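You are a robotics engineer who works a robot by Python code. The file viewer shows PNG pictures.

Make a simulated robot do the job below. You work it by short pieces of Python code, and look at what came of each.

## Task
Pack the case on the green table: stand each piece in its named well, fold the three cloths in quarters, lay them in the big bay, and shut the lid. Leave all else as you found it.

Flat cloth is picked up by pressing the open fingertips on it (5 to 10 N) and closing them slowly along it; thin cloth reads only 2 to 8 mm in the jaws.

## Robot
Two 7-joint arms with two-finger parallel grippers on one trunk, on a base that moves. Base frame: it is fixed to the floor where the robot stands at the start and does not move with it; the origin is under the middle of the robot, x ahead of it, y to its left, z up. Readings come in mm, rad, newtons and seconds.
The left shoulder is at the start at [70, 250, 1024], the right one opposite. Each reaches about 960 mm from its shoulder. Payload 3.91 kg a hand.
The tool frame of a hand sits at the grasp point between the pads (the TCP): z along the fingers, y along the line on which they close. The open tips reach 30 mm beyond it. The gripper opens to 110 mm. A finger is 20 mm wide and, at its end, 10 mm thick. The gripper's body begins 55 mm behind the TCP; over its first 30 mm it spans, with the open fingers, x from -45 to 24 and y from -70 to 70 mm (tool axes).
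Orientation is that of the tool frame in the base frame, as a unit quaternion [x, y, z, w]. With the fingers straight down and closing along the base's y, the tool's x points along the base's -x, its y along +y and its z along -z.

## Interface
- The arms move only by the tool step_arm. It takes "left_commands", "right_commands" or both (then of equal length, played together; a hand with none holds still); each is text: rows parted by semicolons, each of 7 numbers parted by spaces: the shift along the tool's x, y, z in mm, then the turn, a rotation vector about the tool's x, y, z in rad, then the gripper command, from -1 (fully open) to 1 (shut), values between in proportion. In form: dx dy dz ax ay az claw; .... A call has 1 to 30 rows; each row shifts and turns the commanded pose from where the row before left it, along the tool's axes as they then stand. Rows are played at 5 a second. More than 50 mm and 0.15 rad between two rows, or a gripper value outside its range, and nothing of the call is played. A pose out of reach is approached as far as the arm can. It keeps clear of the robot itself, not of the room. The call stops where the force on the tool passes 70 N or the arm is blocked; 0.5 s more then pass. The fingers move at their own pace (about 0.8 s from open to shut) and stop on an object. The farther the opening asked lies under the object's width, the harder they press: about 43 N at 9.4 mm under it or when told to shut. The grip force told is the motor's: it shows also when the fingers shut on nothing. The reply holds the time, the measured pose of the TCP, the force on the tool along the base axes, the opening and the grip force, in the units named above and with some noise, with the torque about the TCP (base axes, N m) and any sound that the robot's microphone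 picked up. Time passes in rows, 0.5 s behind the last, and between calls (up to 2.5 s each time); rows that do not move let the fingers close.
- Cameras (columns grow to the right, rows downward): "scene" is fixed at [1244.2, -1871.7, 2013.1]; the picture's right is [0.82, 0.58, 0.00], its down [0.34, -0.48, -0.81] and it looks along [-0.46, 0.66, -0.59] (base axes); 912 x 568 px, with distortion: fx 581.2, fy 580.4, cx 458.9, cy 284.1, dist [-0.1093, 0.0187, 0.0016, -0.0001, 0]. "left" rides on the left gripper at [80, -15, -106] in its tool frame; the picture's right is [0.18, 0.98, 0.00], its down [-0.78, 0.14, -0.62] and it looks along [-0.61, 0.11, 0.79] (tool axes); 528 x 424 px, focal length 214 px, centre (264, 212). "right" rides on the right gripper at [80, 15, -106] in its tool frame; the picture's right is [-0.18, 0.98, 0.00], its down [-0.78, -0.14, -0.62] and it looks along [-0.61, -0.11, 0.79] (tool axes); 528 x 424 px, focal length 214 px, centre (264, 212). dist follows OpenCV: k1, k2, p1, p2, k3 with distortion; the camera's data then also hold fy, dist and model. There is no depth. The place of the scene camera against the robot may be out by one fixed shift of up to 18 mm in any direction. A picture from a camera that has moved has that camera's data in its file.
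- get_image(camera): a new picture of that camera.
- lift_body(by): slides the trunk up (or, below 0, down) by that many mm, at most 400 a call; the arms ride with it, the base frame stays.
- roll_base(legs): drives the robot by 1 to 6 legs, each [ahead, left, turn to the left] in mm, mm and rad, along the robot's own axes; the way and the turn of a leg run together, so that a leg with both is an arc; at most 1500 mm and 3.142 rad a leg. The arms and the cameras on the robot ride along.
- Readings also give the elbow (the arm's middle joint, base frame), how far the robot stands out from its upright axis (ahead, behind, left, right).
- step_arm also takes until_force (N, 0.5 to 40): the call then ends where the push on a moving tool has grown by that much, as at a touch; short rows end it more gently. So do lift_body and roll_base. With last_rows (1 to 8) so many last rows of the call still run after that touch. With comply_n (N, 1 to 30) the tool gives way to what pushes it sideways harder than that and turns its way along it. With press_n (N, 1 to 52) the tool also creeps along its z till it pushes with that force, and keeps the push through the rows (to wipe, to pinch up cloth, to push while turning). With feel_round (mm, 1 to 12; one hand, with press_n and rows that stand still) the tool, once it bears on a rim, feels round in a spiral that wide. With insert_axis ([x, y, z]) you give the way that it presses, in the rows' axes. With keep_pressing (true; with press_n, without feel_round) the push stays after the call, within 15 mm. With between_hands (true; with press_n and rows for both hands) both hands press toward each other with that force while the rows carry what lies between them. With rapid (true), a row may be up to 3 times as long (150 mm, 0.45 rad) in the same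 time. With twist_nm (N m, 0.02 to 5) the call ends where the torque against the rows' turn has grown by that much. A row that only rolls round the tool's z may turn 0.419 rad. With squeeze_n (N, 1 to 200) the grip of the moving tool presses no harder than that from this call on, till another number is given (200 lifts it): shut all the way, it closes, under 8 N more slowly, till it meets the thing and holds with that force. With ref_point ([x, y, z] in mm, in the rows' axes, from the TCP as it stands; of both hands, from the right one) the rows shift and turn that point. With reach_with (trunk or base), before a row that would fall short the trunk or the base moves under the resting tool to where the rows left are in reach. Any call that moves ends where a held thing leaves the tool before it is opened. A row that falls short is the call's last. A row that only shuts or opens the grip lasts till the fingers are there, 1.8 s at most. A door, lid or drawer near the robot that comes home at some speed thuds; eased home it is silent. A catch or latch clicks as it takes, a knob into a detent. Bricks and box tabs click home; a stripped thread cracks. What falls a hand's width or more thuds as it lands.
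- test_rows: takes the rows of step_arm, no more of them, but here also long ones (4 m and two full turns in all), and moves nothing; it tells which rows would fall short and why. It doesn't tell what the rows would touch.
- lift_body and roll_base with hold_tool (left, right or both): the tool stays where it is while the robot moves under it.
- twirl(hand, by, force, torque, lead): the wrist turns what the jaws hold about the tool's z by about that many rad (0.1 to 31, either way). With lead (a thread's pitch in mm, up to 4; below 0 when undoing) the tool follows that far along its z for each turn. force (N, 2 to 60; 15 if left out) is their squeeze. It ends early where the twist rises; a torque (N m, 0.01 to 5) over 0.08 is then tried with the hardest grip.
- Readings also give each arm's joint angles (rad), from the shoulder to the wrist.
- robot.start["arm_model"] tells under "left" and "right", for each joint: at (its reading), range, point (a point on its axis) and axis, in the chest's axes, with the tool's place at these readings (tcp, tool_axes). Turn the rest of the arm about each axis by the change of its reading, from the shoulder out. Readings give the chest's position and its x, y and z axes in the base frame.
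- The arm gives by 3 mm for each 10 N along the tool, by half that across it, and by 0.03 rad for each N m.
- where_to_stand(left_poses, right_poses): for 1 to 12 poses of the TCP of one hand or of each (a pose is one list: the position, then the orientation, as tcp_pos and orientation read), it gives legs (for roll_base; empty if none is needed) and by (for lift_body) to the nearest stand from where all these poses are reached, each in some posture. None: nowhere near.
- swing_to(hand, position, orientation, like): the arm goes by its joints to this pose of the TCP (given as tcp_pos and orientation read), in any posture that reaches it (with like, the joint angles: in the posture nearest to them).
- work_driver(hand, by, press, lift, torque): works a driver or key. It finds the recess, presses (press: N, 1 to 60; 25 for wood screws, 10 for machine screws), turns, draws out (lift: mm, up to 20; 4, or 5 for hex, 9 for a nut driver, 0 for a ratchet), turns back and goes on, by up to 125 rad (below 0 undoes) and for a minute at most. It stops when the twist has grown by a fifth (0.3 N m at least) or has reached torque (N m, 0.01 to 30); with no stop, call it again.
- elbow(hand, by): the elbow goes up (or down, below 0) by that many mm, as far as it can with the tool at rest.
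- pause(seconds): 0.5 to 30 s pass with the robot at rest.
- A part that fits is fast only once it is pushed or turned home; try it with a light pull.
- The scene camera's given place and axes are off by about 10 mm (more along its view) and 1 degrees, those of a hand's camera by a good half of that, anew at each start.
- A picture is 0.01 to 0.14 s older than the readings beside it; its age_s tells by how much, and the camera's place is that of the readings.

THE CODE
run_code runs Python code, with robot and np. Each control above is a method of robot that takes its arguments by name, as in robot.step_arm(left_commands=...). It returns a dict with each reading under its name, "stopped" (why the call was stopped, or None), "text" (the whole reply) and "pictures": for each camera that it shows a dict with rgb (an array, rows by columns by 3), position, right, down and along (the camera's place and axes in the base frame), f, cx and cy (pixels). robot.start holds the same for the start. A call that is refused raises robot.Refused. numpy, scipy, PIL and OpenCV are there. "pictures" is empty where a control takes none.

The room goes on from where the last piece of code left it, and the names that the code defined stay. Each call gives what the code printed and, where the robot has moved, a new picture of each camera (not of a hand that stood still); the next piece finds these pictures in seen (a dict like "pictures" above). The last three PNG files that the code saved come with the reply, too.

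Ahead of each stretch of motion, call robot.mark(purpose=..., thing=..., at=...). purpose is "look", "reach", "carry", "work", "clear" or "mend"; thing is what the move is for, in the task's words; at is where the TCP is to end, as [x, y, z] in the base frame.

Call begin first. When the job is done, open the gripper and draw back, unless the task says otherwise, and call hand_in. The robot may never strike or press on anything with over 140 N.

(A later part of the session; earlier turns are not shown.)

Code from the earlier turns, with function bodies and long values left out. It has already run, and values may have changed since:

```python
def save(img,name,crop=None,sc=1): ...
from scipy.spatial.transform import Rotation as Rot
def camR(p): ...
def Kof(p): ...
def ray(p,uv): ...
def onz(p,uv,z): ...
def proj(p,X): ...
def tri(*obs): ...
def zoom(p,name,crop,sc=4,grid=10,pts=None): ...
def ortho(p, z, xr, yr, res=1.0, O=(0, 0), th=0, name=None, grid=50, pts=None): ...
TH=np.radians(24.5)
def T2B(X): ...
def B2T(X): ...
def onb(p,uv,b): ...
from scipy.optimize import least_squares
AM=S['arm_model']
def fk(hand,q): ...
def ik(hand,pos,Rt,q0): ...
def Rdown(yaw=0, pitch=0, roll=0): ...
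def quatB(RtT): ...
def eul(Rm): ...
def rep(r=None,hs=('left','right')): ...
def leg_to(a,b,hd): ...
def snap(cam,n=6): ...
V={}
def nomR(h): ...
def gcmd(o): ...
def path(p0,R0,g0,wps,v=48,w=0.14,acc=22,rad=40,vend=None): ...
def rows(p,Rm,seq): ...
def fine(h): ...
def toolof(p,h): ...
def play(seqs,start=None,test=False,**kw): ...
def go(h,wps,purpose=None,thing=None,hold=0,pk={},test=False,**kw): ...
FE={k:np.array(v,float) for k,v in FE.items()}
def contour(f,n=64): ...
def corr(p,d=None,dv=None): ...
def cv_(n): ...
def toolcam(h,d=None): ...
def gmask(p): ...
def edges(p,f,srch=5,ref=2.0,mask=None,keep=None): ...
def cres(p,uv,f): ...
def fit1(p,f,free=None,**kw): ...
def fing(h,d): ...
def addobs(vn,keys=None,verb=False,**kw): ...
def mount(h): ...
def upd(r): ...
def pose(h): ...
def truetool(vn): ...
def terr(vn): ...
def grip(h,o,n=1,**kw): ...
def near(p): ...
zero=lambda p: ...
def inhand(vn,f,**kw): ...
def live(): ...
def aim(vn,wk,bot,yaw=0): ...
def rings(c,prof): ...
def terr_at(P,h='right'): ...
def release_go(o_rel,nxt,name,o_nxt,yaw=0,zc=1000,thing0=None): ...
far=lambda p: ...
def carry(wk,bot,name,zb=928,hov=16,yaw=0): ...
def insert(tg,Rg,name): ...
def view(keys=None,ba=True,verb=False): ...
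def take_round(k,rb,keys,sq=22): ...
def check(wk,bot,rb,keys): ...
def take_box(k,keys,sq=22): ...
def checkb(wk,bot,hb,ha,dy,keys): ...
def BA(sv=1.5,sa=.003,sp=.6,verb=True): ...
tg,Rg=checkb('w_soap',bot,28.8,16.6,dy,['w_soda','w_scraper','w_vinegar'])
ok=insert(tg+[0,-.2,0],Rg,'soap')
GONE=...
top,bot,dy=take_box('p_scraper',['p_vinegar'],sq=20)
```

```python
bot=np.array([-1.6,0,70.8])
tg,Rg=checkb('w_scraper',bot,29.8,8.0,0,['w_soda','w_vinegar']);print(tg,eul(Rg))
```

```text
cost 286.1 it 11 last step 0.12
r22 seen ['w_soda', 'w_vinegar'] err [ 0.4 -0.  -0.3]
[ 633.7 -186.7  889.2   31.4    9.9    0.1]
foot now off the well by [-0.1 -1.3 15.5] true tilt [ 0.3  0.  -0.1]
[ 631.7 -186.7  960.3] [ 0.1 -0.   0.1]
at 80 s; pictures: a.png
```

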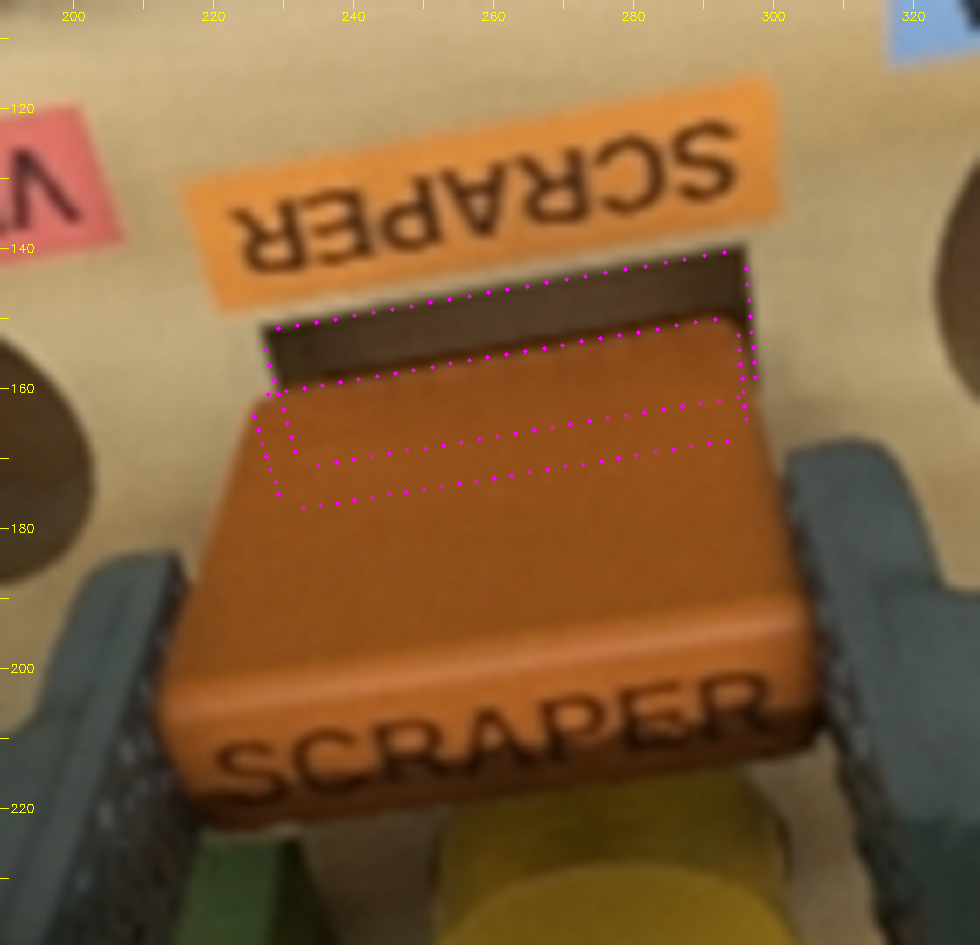

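```python
ok=insert(tg+[-.2,0,0],Rg,'scraper')
if ok:
    GONE|={'w_scraper'};f=FE['p_soda'];print(f)
    r=release_go(70,(f[0],f[1],f[2]+8),'soda',68,zc=985,thing0='scraper')
```

```text
t 83.3 stopped: stopped in row 11 (right hand): the force on the tool changed by as much as was asked; the commanded pose now lies on the row's line, as far along as the tool got
  right [ 631.6 -185.6  928.7] [ 0.2 -0.  -0.1] F [-0.4 -0.4  0. ] open 59.3 grip 20.9 q [2.1, 0.62, -2.02, 1.8, -1.18, 1.37, -2.11]
  > right joints allow a turn about the tool's z of: [5.411, -0.873]
  > stopped in row 11 (right hand): the force on the tool changed by as much as was asked; the commanded pose now lies on the row's line, as far along as the tool got
against the mouth of the well [  0.    1.1 -31.7]
[ 506.8 -135.9  917.    24.9]
t 85.7 stopped: None
  right [ 506.3 -134.1  924.3] [-0.4  0.2 -0. ] F [-0.3 -0.5  0.2] open 67.3 grip 0.2 q [2.2, 0.6, -2.0, 2.15, -1.16, 1.27, -1.76]
  > right joints allow a turn about the tool's z of: [5.236, -1.222]
at 86 s; pictures: scene, right
```

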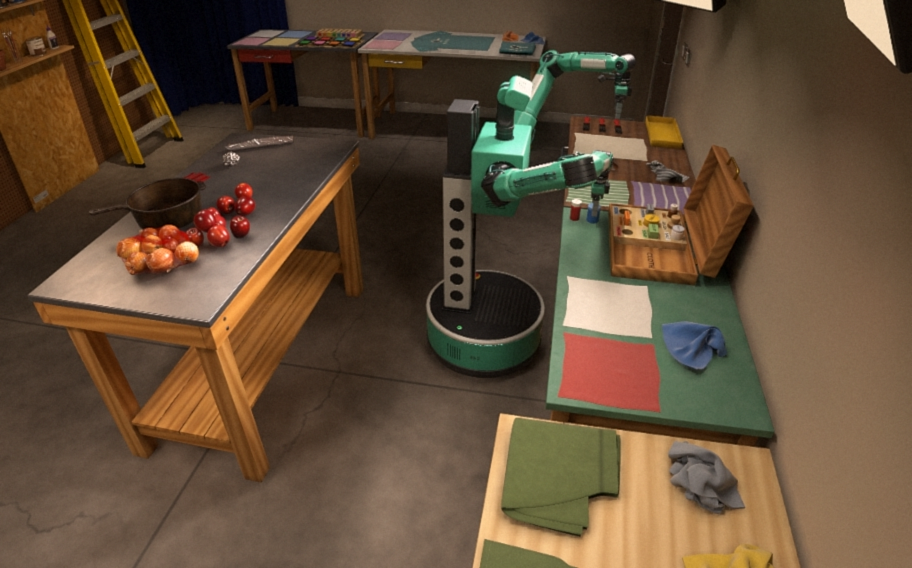

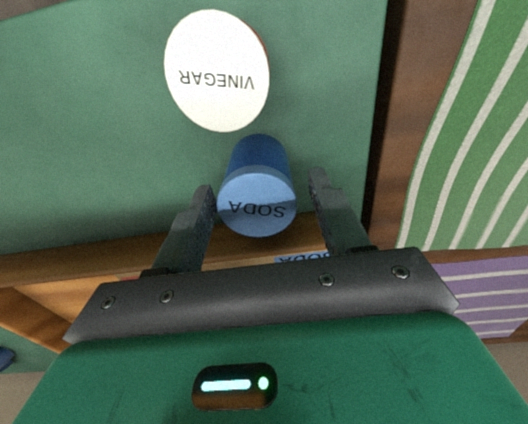

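```python
n=view(['p_soda','p_vinegar'])
top,bot=take_round('p_soda',24.0,['p_vinegar'],sq=20)
if np.linalg.norm((top-bot)[:2])<1.5:
    r=carry('w_soda',bot,'soda',zb=925)
```

```text
cost 290.5 it 11 last step 0.13
r23 seen ['p_soda', 'p_vinegar'] err [ 0.2  0.  -0. ]
t 87.4 stopped: None
  right [ 507.7 -134.6  924.6] [-0.3  0.1  0.2] F [-0.3 -0.4  0.2] open 49.0 grip 17.0 q [2.19, 0.6, -1.99, 2.15, -1.16, 1.27, -1.77]
  > right joints allow a turn about the tool's z of: [5.236, -1.222]
cost 291.3 it 11 last step 0.12
r24 seen ['p_vinegar'] err [ 0.1 -0.1  0.1]
top [ 0.8 -0.1  7.5] [ 507.  -134.8  917.1   24.9] 0.2214819039001377
bottom [ 0.9  0.  75.2] [ 507.  -134.5  849.5   24. ] 0.0817783948796203
t 89.0 stopped: None
  right [ 633.7 -106.   980.8] [0.2 0.  0.2] F [-0.2 -0.7 -1.5] open 49.0 grip 16.7 q [2.14, 0.45, -1.94, 1.69, -1.08, 1.42, -2.04]
  > right joints allow a turn about the tool's z of: [5.411, -1.047]
at 89 s; pictures: scene, right, a.png
```

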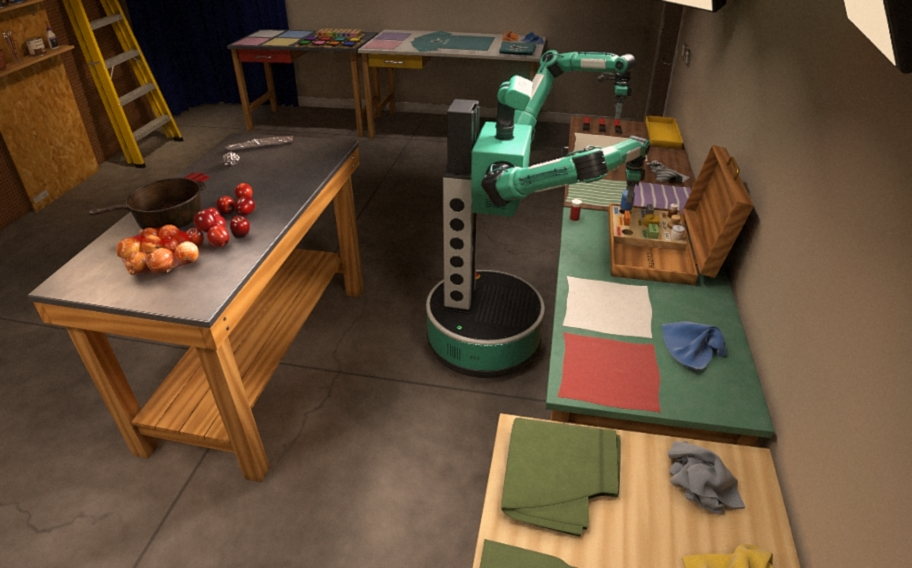

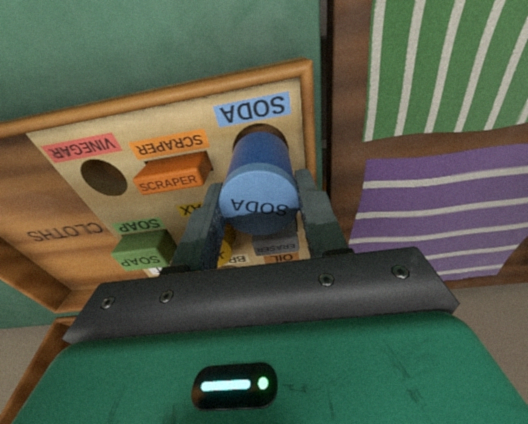

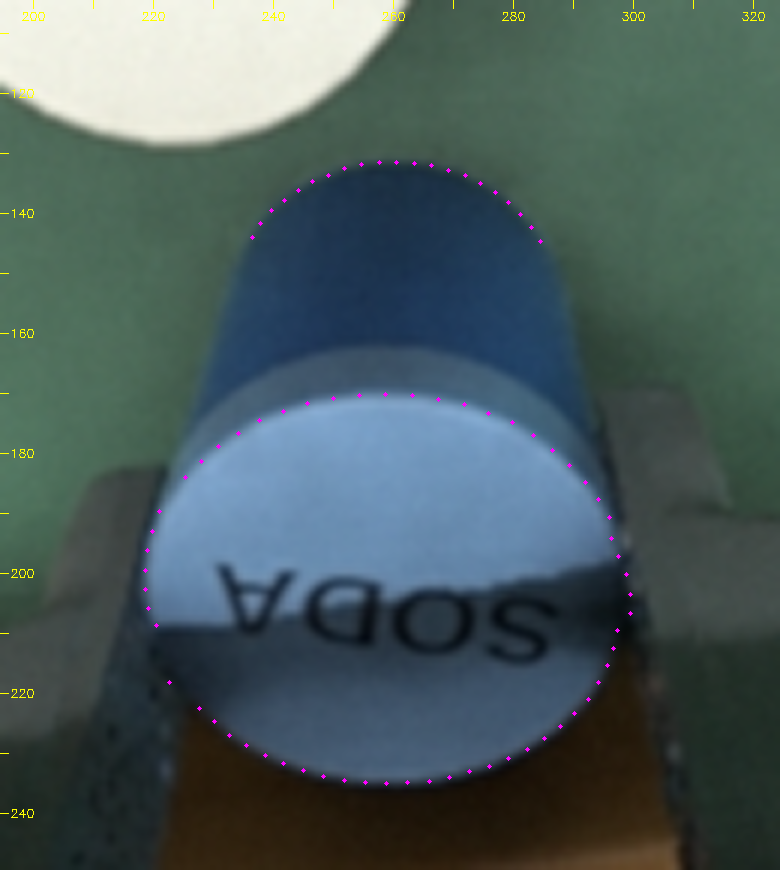

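```python
tg,Rg=check('w_soda',bot,24.0,['w_vinegar']);print(tg)
zoom(V['r22'],'b.png',(380,20,460,100),10)
zoom(V['r25'],'c.png',(260,40,340,200),6)
```

```text
cost 293.0 it 11 last step 0.12
r25 seen ['w_vinegar'] err [0.6 0.1 0.2]
rim by this picture, off the model by [0.1 0.2] 0.03729046187965941
foot by this picture, off the model by [-0.4 -0. ] 0.23595582007493895
foot now off the well by [ 0.3  0.6 16.5] true tilt [0.2 0.1 0.2]
[ 633.5 -106.4  964.3]
at 89 s; pictures: a.png, b.png, c.png
```

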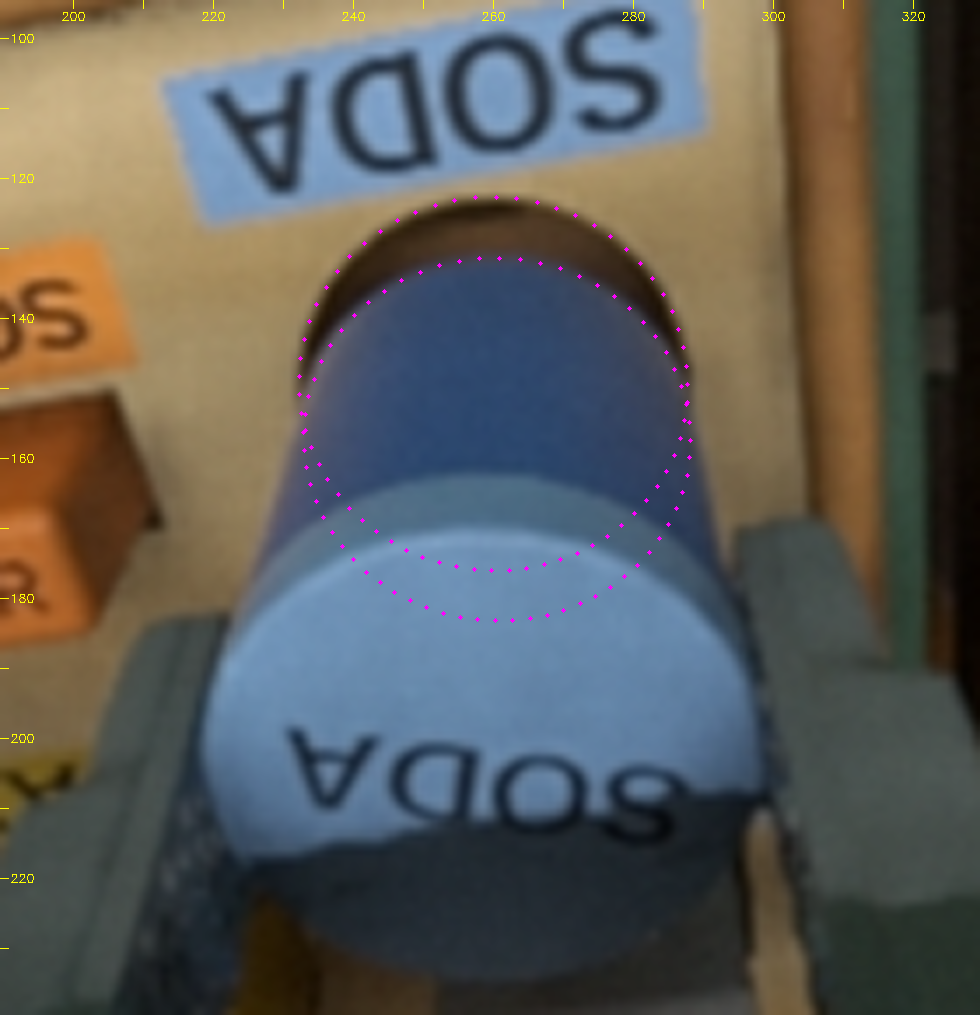

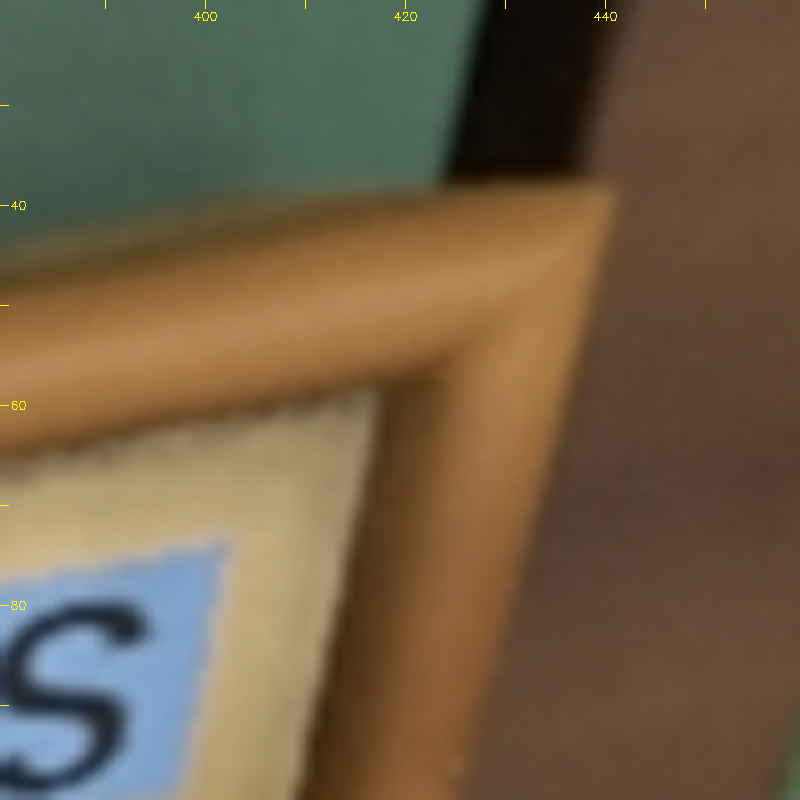

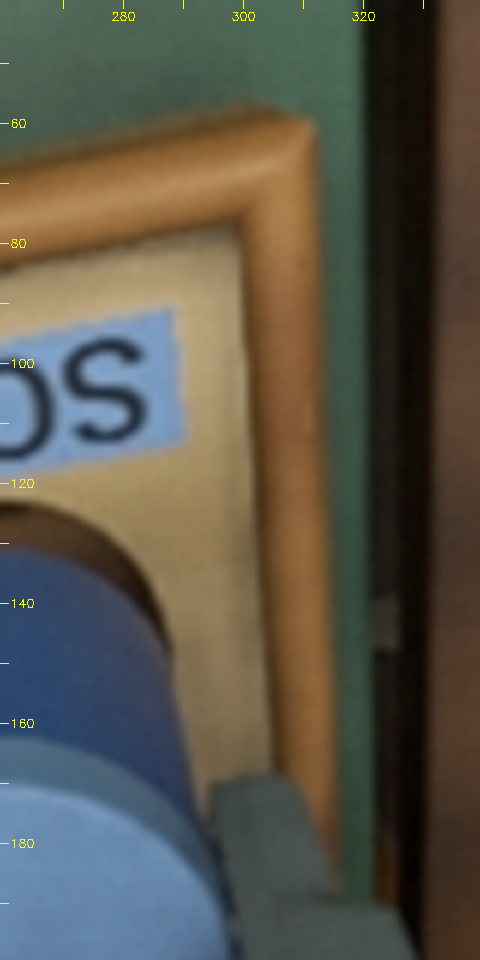

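```python
X,e=tri((cv_('r22'),(441,38.3)),(cv_('r25'),(312,59.5)),(cv_('r3'),(475,200)),(cv_('r2'),(384.8,150.5)));cw=B2T(X);print('wall corner',cw,e)
if cw[2]<900:
  ok=insert(tg,Rg,'soda')
  if ok:
    GONE|={'w_soda'};f=FE['p_vinegar'];print(f)
    r=release_go(58,(f[0],f[1],f[2]+2),'vinegar',58,zc=990,thing0='soda')
```

```text
wall corner [570.7 -57.1 894.9] [0.3, 0.1, 0.2, 0.4]
t 92.0 stopped: stopped in row 12 (right hand): the force on the tool changed by as much as was asked; the commanded pose now lies on the row's line, as far along as the tool got
  right [ 633.8 -105.5  932.5] [-0.3  0.  -0.2] F [ 0.2 -1.2  0.1] open 49.0 grip 16.8 q [2.08, 0.45, -1.98, 1.73, -1.14, 1.35, -2.0]
  > right joints allow a turn about the tool's z of: [5.411, -1.047]
  > stopped in row 12 (right hand): the force on the tool changed by as much as was asked; the commanded pose now lies on the row's line, as far along as the tool got
against the mouth of the well [  0.3   0.8 -31.8]
[ 434.9 -135.9  928.7   19.5]
t 94.6 stopped: None
  right [ 435.2 -136.5  930.8] [ 0.3 -0.2  0.1] F [-0.  -0.5  0.3] open 58.0 grip 0.1 q [2.25, 0.63, -1.95, 2.34, -1.13, 1.25, -1.62]
  > right joints allow a turn about the tool's z of: [5.061, -1.396]
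at 95 s; pictures: scene, right
```

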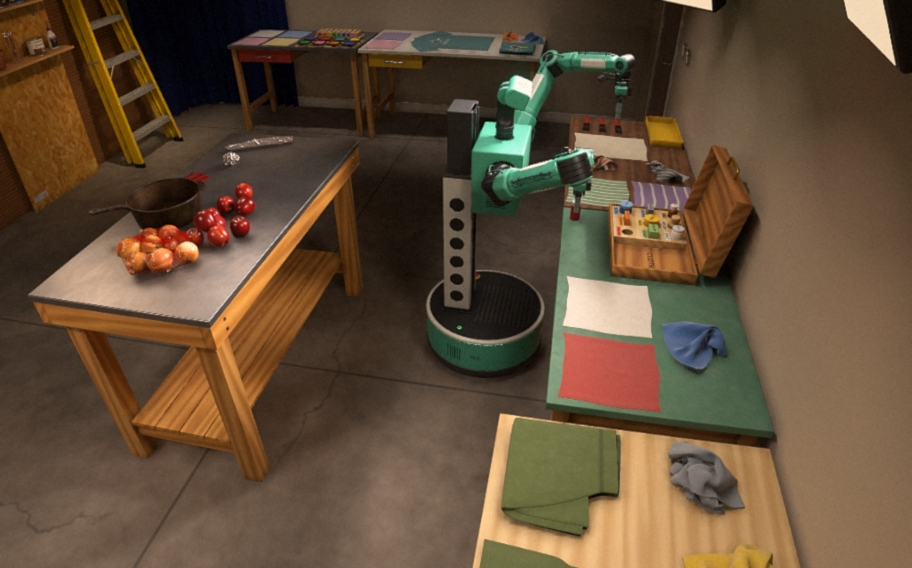

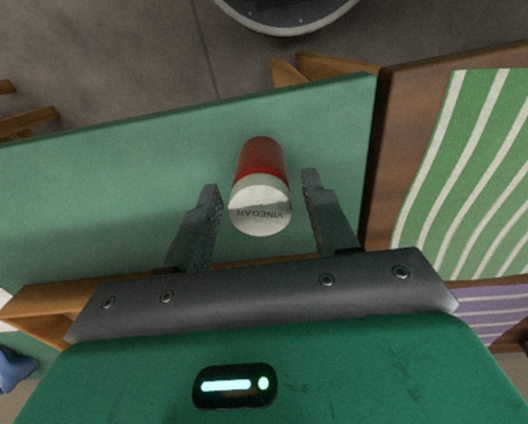

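```python
top,bot=take_round('p_vinegar',None,['w_vinegar'],sq=20)
if np.linalg.norm((top-bot)[:2])<1.5:
    r=carry('w_vinegar',bot,'vinegar',zb=935)
```

```text
t 96.0 stopped: None
  right [ 435.2 -136.1  931.1] [ 0.3 -0.   0. ] F [-0.4 -2.1  3.1] open 39.0 grip 16.9 q [2.25, 0.63, -1.95, 2.34, -1.13, 1.25, -1.62]
  > right joints allow a turn about the tool's z of: [5.061, -1.396]
r26 seen [] err [-0.1 -0.2 -0. ]
top [-0.  -0.   2.4] [ 435.2 -136.3  928.7   19.5] 0.1637358438614025
bottom [-0.1 -0.2 81.6] [ 435.2 -136.4  849.5   19.7] 0.07380185339114059
t 98.3 stopped: None
  right [ 633.  -268.4  985.8] [-0.2  0.   0.1] F [-0.7 -0.9 -1.2] open 39.0 grip 16.2 q [2.18, 0.79, -1.99, 1.77, -1.16, 1.52, -2.26]
  > right joints allow a turn about the tool's z of: [5.411, -0.698]
at 98 s; pictures: scene, right, a.png
```

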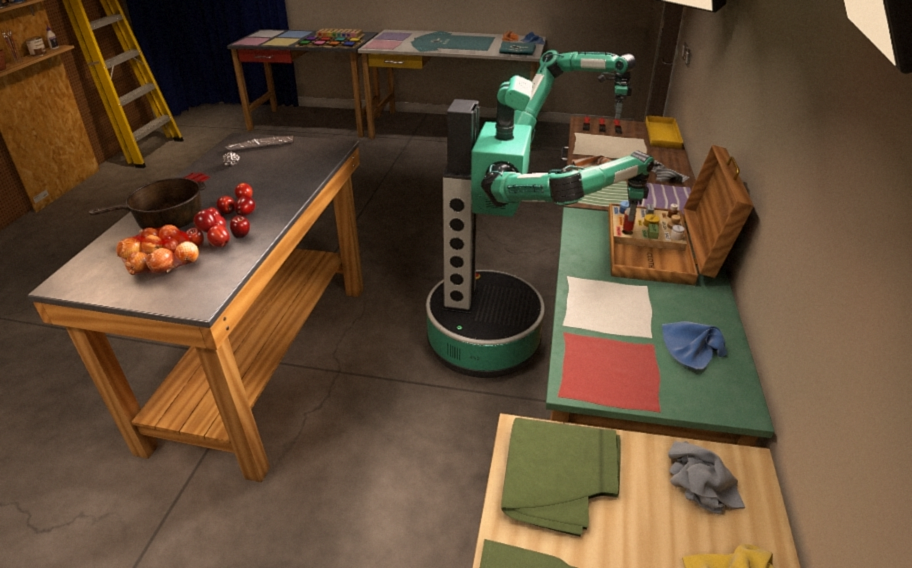

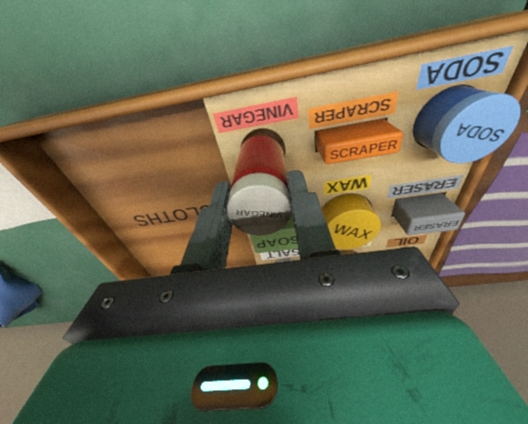

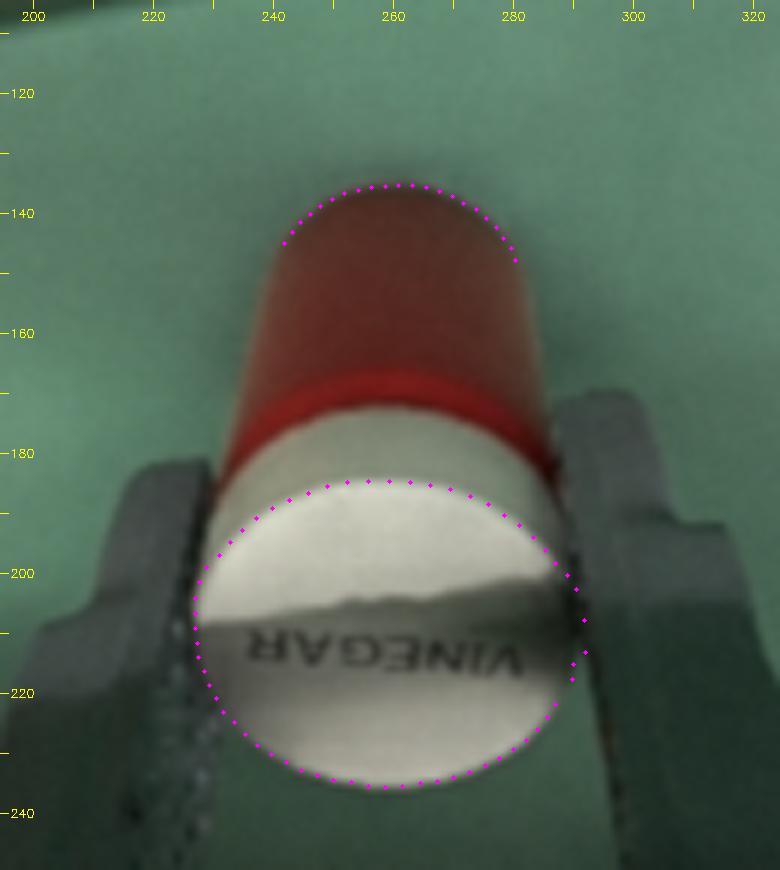

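```python
tg,Rg=check('w_vinegar',bot,19.6,['p_none'] if False else ['w_vinegar']);print(tg)
```

```text
cost 295.6 it 11 last step 0.12
r27 seen ['w_vinegar'] err [ 0.3 -0.  -0.7]
rim by this picture, off the model by [-0.1 -0. ] 0.035224102638338424
foot by this picture, off the model by [-0.6  0.1] 0.13967863281799964
foot now off the well by [-0.1 -1.6 14.2] true tilt [-0.2  0.   0.1]
[ 633.2 -266.6  971.7]
at 98 s; pictures: a.png
```

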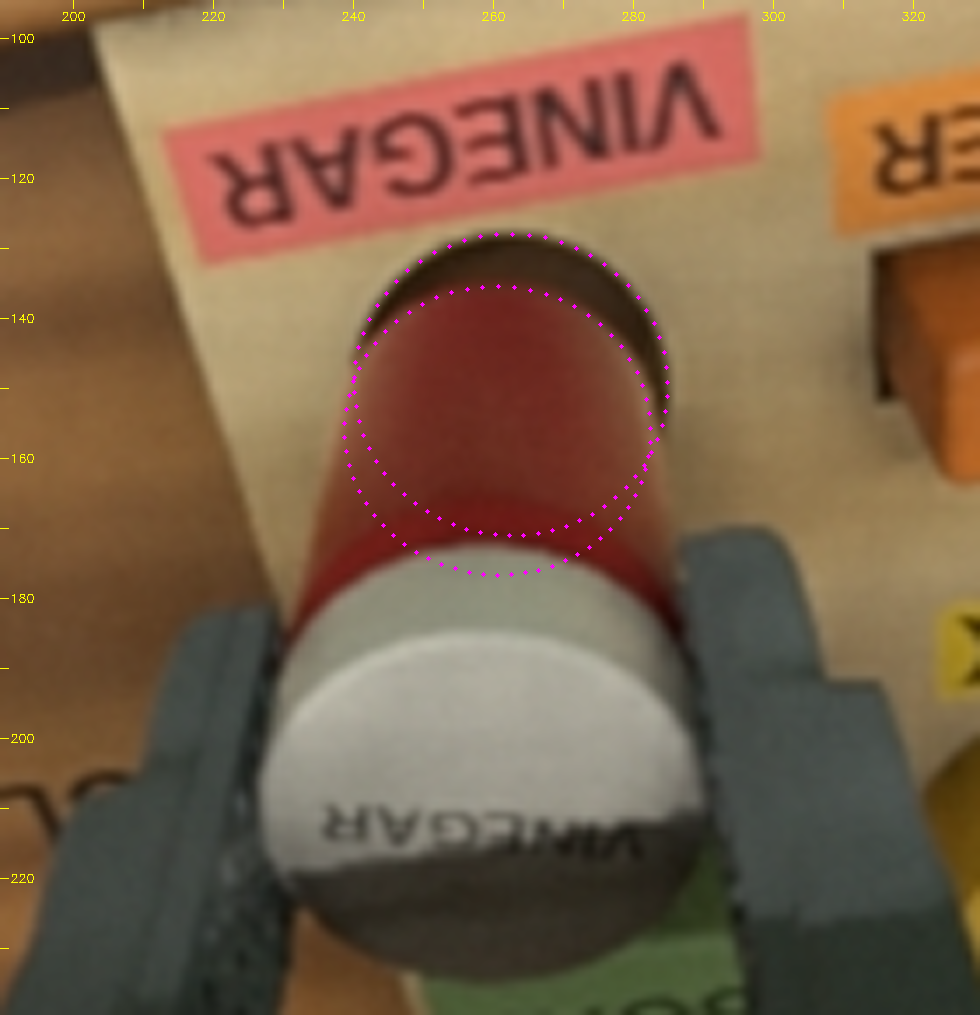

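```python
ok=insert(tg+[.2,-.3,0],Rg,'vinegar')
V['s1']=snap('scene',10)
ortho(cv_('s1'),851,(370,990),(-1170,-500),0.6,th=TH,name='a.png')
zoom(V['s1'],'b.png',(650,305,745,385),12)
ortho(cv_('r1'),851,(370,990),(-1170,-500),0.6,th=TH,name='c.png')
```

```text
t 101.1 stopped: stopped in row 11 (right hand): the force on the tool changed by as much as was asked; the commanded pose now lies on the row's line, as far along as the tool got
  right [ 633.6 -266.5  938.8] [-0.2  0.1  0.1] F [ 0.2 -0.7  0.1] open 39.0 grip 16.1 q [2.12, 0.8, -2.02, 1.81, -1.22, 1.44, -2.24]
  > right joints allow a turn about the tool's z of: [5.411, -0.698]
  > stopped in row 11 (right hand): the force on the tool changed by as much as was asked; the commanded pose now lies on the row's line, as far along as the tool got
against the mouth of the well [  0.2   0.4 -32.9]
at 101 s; pictures: scene, right, a.png, b.png, c.png
```

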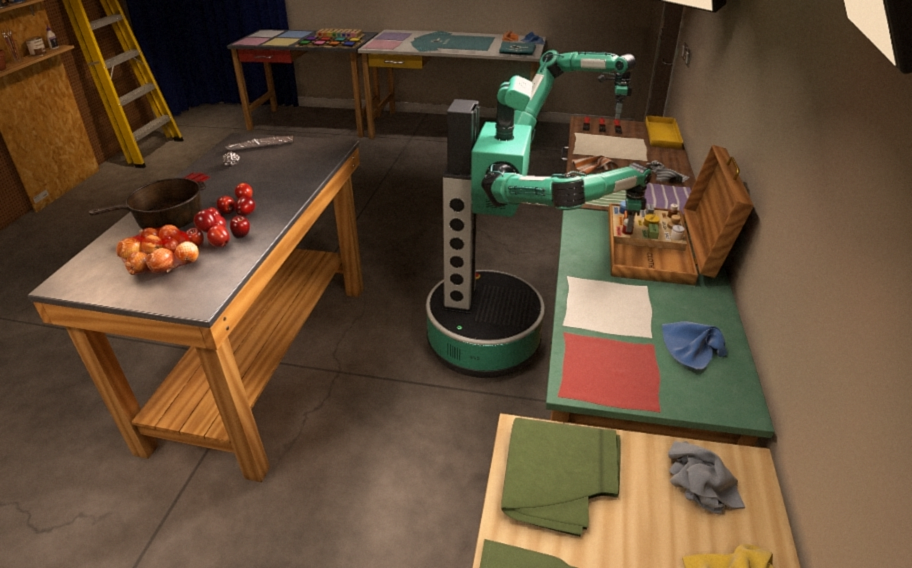

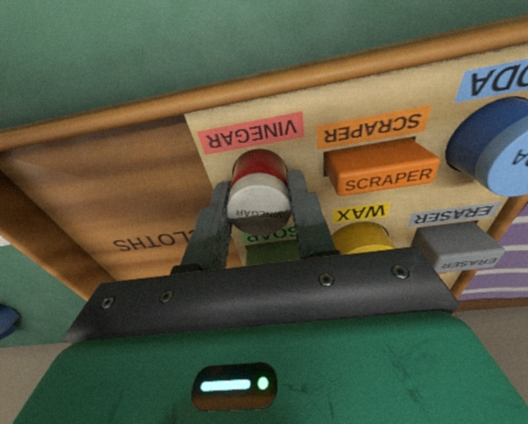

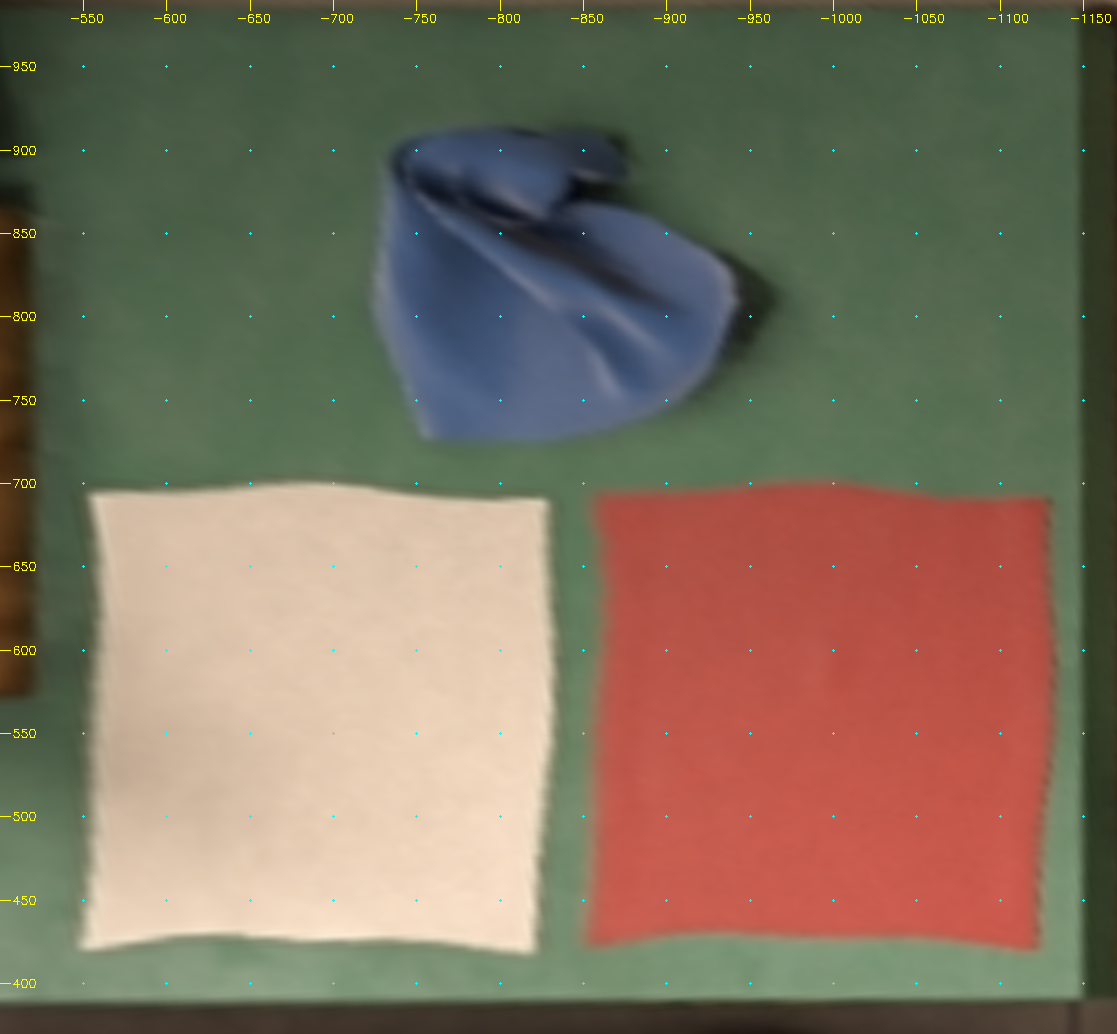

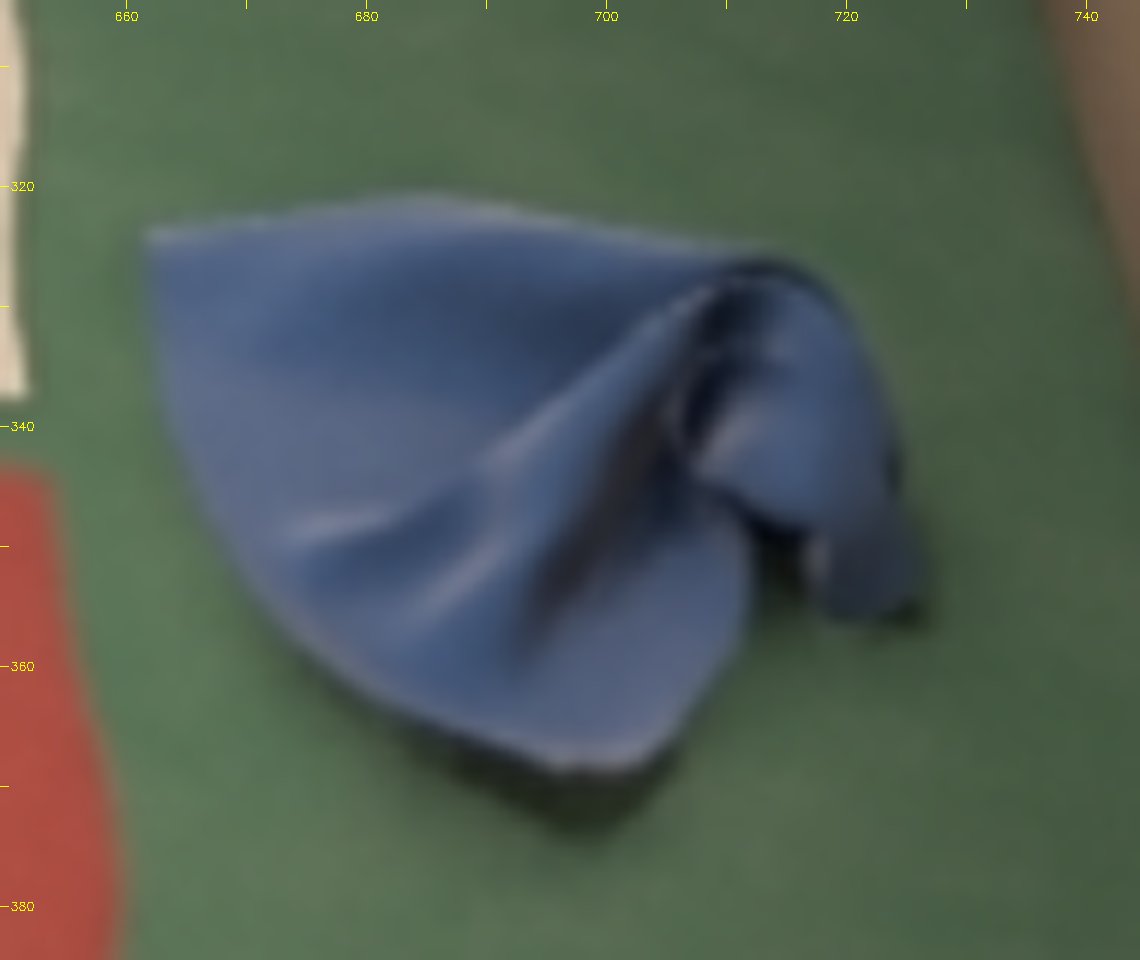

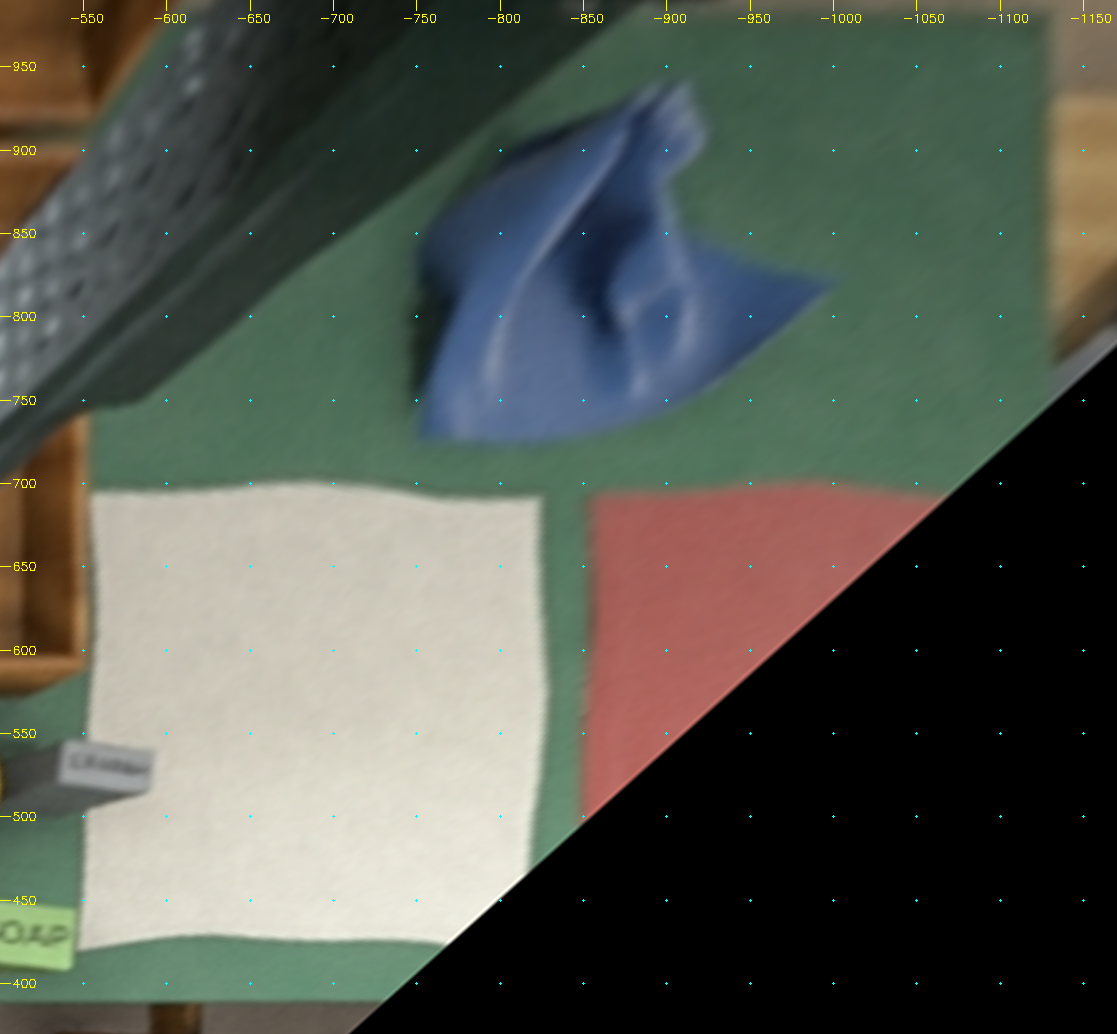

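```python
def Rp(yaw,pitch=0,roll=0):
    # yaw the hand first, then lean it in the table frame: pitch>0 fingers point away from the robot, roll>0 fingers point left
    return Rot.from_euler('x',roll,degrees=True).as_matrix()@Rot.from_euler('y',-pitch,degrees=True).as_matrix()@Rdown(yaw)
def margin(h,q): rg=np.array(AM[h]['range']);return np.minimum(q-rg[:,0],rg[:,1]-q)
def ikm(hand,pos,Rt,q0,wm=6):
    rg=np.array(AM[hand]['range']);q0=np.clip(q0,rg[:,0]+1e-3,rg[:,1]-1e-3)
    def f(q):
        p,Rm,pts=fk(hand,q)
        return np.r_[p-pos,300*Rot.from_matrix(Rm@Rt.T).as_rotvec(),.5*(q-q0),wm*np.clip(.5-margin(hand,q),0,None)]
    r=least_squares(f,q0,bounds=(rg[:,0],rg[:,1]));return r.x,np.linalg.norm(r.fun[:6])
np.set_printoptions(precision=2)
rng=np.random.default_rng(0)
base=np.array([-10,-840,1024])
for h,P in (('left',(660,-575,880)),('right',(660,-808,880))):
  for yaw in (-90,90):
    sols=[]
    for i in range(30):
        rg=np.array(AM[h]['range']);q,e=ikm(h,np.array(P)-base,Rp(yaw),rng.uniform(rg[:,0],rg[:,1]))
        el=fk(h,q)[2][3]+base
        key=(q[1]>1.57,np.sign(q[2]),np.sign(q[5]),np.sign(q[4]))
        if e<2 and el[2]>1030 and key not in [s for s in sols]:
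            sols.append(key);print(h,yaw,q,el.round(),round(margin(h,q).min(),2))
np.set_printoptions(precision=1)
```

```text
left -90 [ 1.96  0.65 -2.08  1.44 -1.22  1.36  2.25] [ 365. -363. 1141.] 0.48
left -90 [ 2.2  -0.4   2.55  1.44 -2.33 -1.09 -2.12] [ 368. -737. 1231.] 0.0
left -90 [-1.06  2.57  0.83  1.44 -1.06  1.23  2.19] [ 362. -385. 1183.] 0.0
left -90 [ 1.75  0.71 -1.75  1.44  1.72 -1.54 -0.85] [ 369. -346. 1080.] 0.47
left -90 [-1.06  2.57  0.83  1.44  2.08 -1.23 -0.95] [ 362. -385. 1183.] 0.0
left -90 [ 2.2  -0.4   2.55  1.44  0.82  1.09  1.02] [ 368. -737. 1231.] 0.0
left 90 [ 1.75  0.71 -1.74  1.44  1.71 -1.54  2.29] [ 369. -345. 1078.] 0.47
left 90 [ 1.81  0.7  -1.84  1.44 -1.37  1.49 -0.86] [ 368. -349. 1096.] 0.52
left 90 [-1.06  2.57  0.83  1.44  2.08 -1.23  2.19] [ 362. -385. 1183.] 0.0
left 90 [ 2.2  -0.4   2.55  1.44  0.82  1.09 -2.12] [ 368. -737. 1231.] 0.0
left 90 [ 2.2  -0.4   2.55  1.44 -2.33 -1.09  1.02] [ 368. -737. 1231.] 0.0
left 90 [-1.06  2.57  0.83  1.44 -1.06  1.23 -0.95] [ 362. -385. 1183.] 0.0
right -90 [ 1.72  0.11 -1.7   1.15  1.75 -1.53  2.6 ] [  453. -1115.  1082.] 0.4
right -90 [ 1.81  0.09 -1.87  1.15 -1.23  1.43 -0.57] [  447. -1107.  1116.] 0.49
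right 90 [ 1.72  0.11 -1.71  1.15 -1.38  1.52  2.6 ] [  453. -1115.  1084.] 0.4
right 90 [ 1.74  0.11 -1.73  1.15  1.78 -1.51 -0.55] [  452. -1114.  1089.] 0.5
at 101 s; pictures: none, as the robot has not moved
```

```python
s=cv_('s1')
for z in (800,900): print('table behind, corners',B2T(onz(s,(212,322),z)),B2T(onz(s,(358,141),z)))
print('its leg foot',B2T(onz(s,(268,475),0)),B2T(onz(s,(361,292),0)),'side table corner',B2T(onz(s,(500,414),850)))
p,Rm=pose('right')
robot.mark(purpose='clear',thing='vinegar',at=[float(x) for x in T2B([590,-200,1110])])
grip('right',52)
r=go('right',[((p[0],p[1],1010),Rm,52),((590,-200,1110),Rdown(),110)],pk=dict(rad=35))
V['r28']=snap('right');V['r28']['open']=110
zoom(V['r28'],'a.png',(120,40,420,270),4)
```

```text
table behind, corners [-704.1 -967.4  800. ] [-730.2  580.8  800. ]
table behind, corners [ -616.1 -1071.9   900. ] [-640.  348.  900.]
its leg foot [-668.  -980.4    0. ] [-689.9  289.3    0. ] side table corner [  276.8 -1211.5   850. ]
t 101.7 stopped: None
  right [ 633.7 -266.6  938.9] [-0.2  0.   0.1] F [-0.1 -0.7 -0.1] open 51.9 grip 0.1 q [2.12, 0.8, -2.02, 1.81, -1.22, 1.44, -2.24]
  > right joints allow a turn about the tool's z of: [5.411, -0.698]
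t 103.3 stopped: None
  right [ 589.9 -199.8 1110.5] [0.3 0.1 0.1] F [-0.4 -0.9 -0.2] open 110.0 grip 0.1 q [2.33, 0.66, -1.86, 1.72, -0.96, 1.68, -2.15]
  > right joints allow a turn about the tool's z of: [5.411, -0.873]
at 103 s; pictures: scene, right, a.png
```

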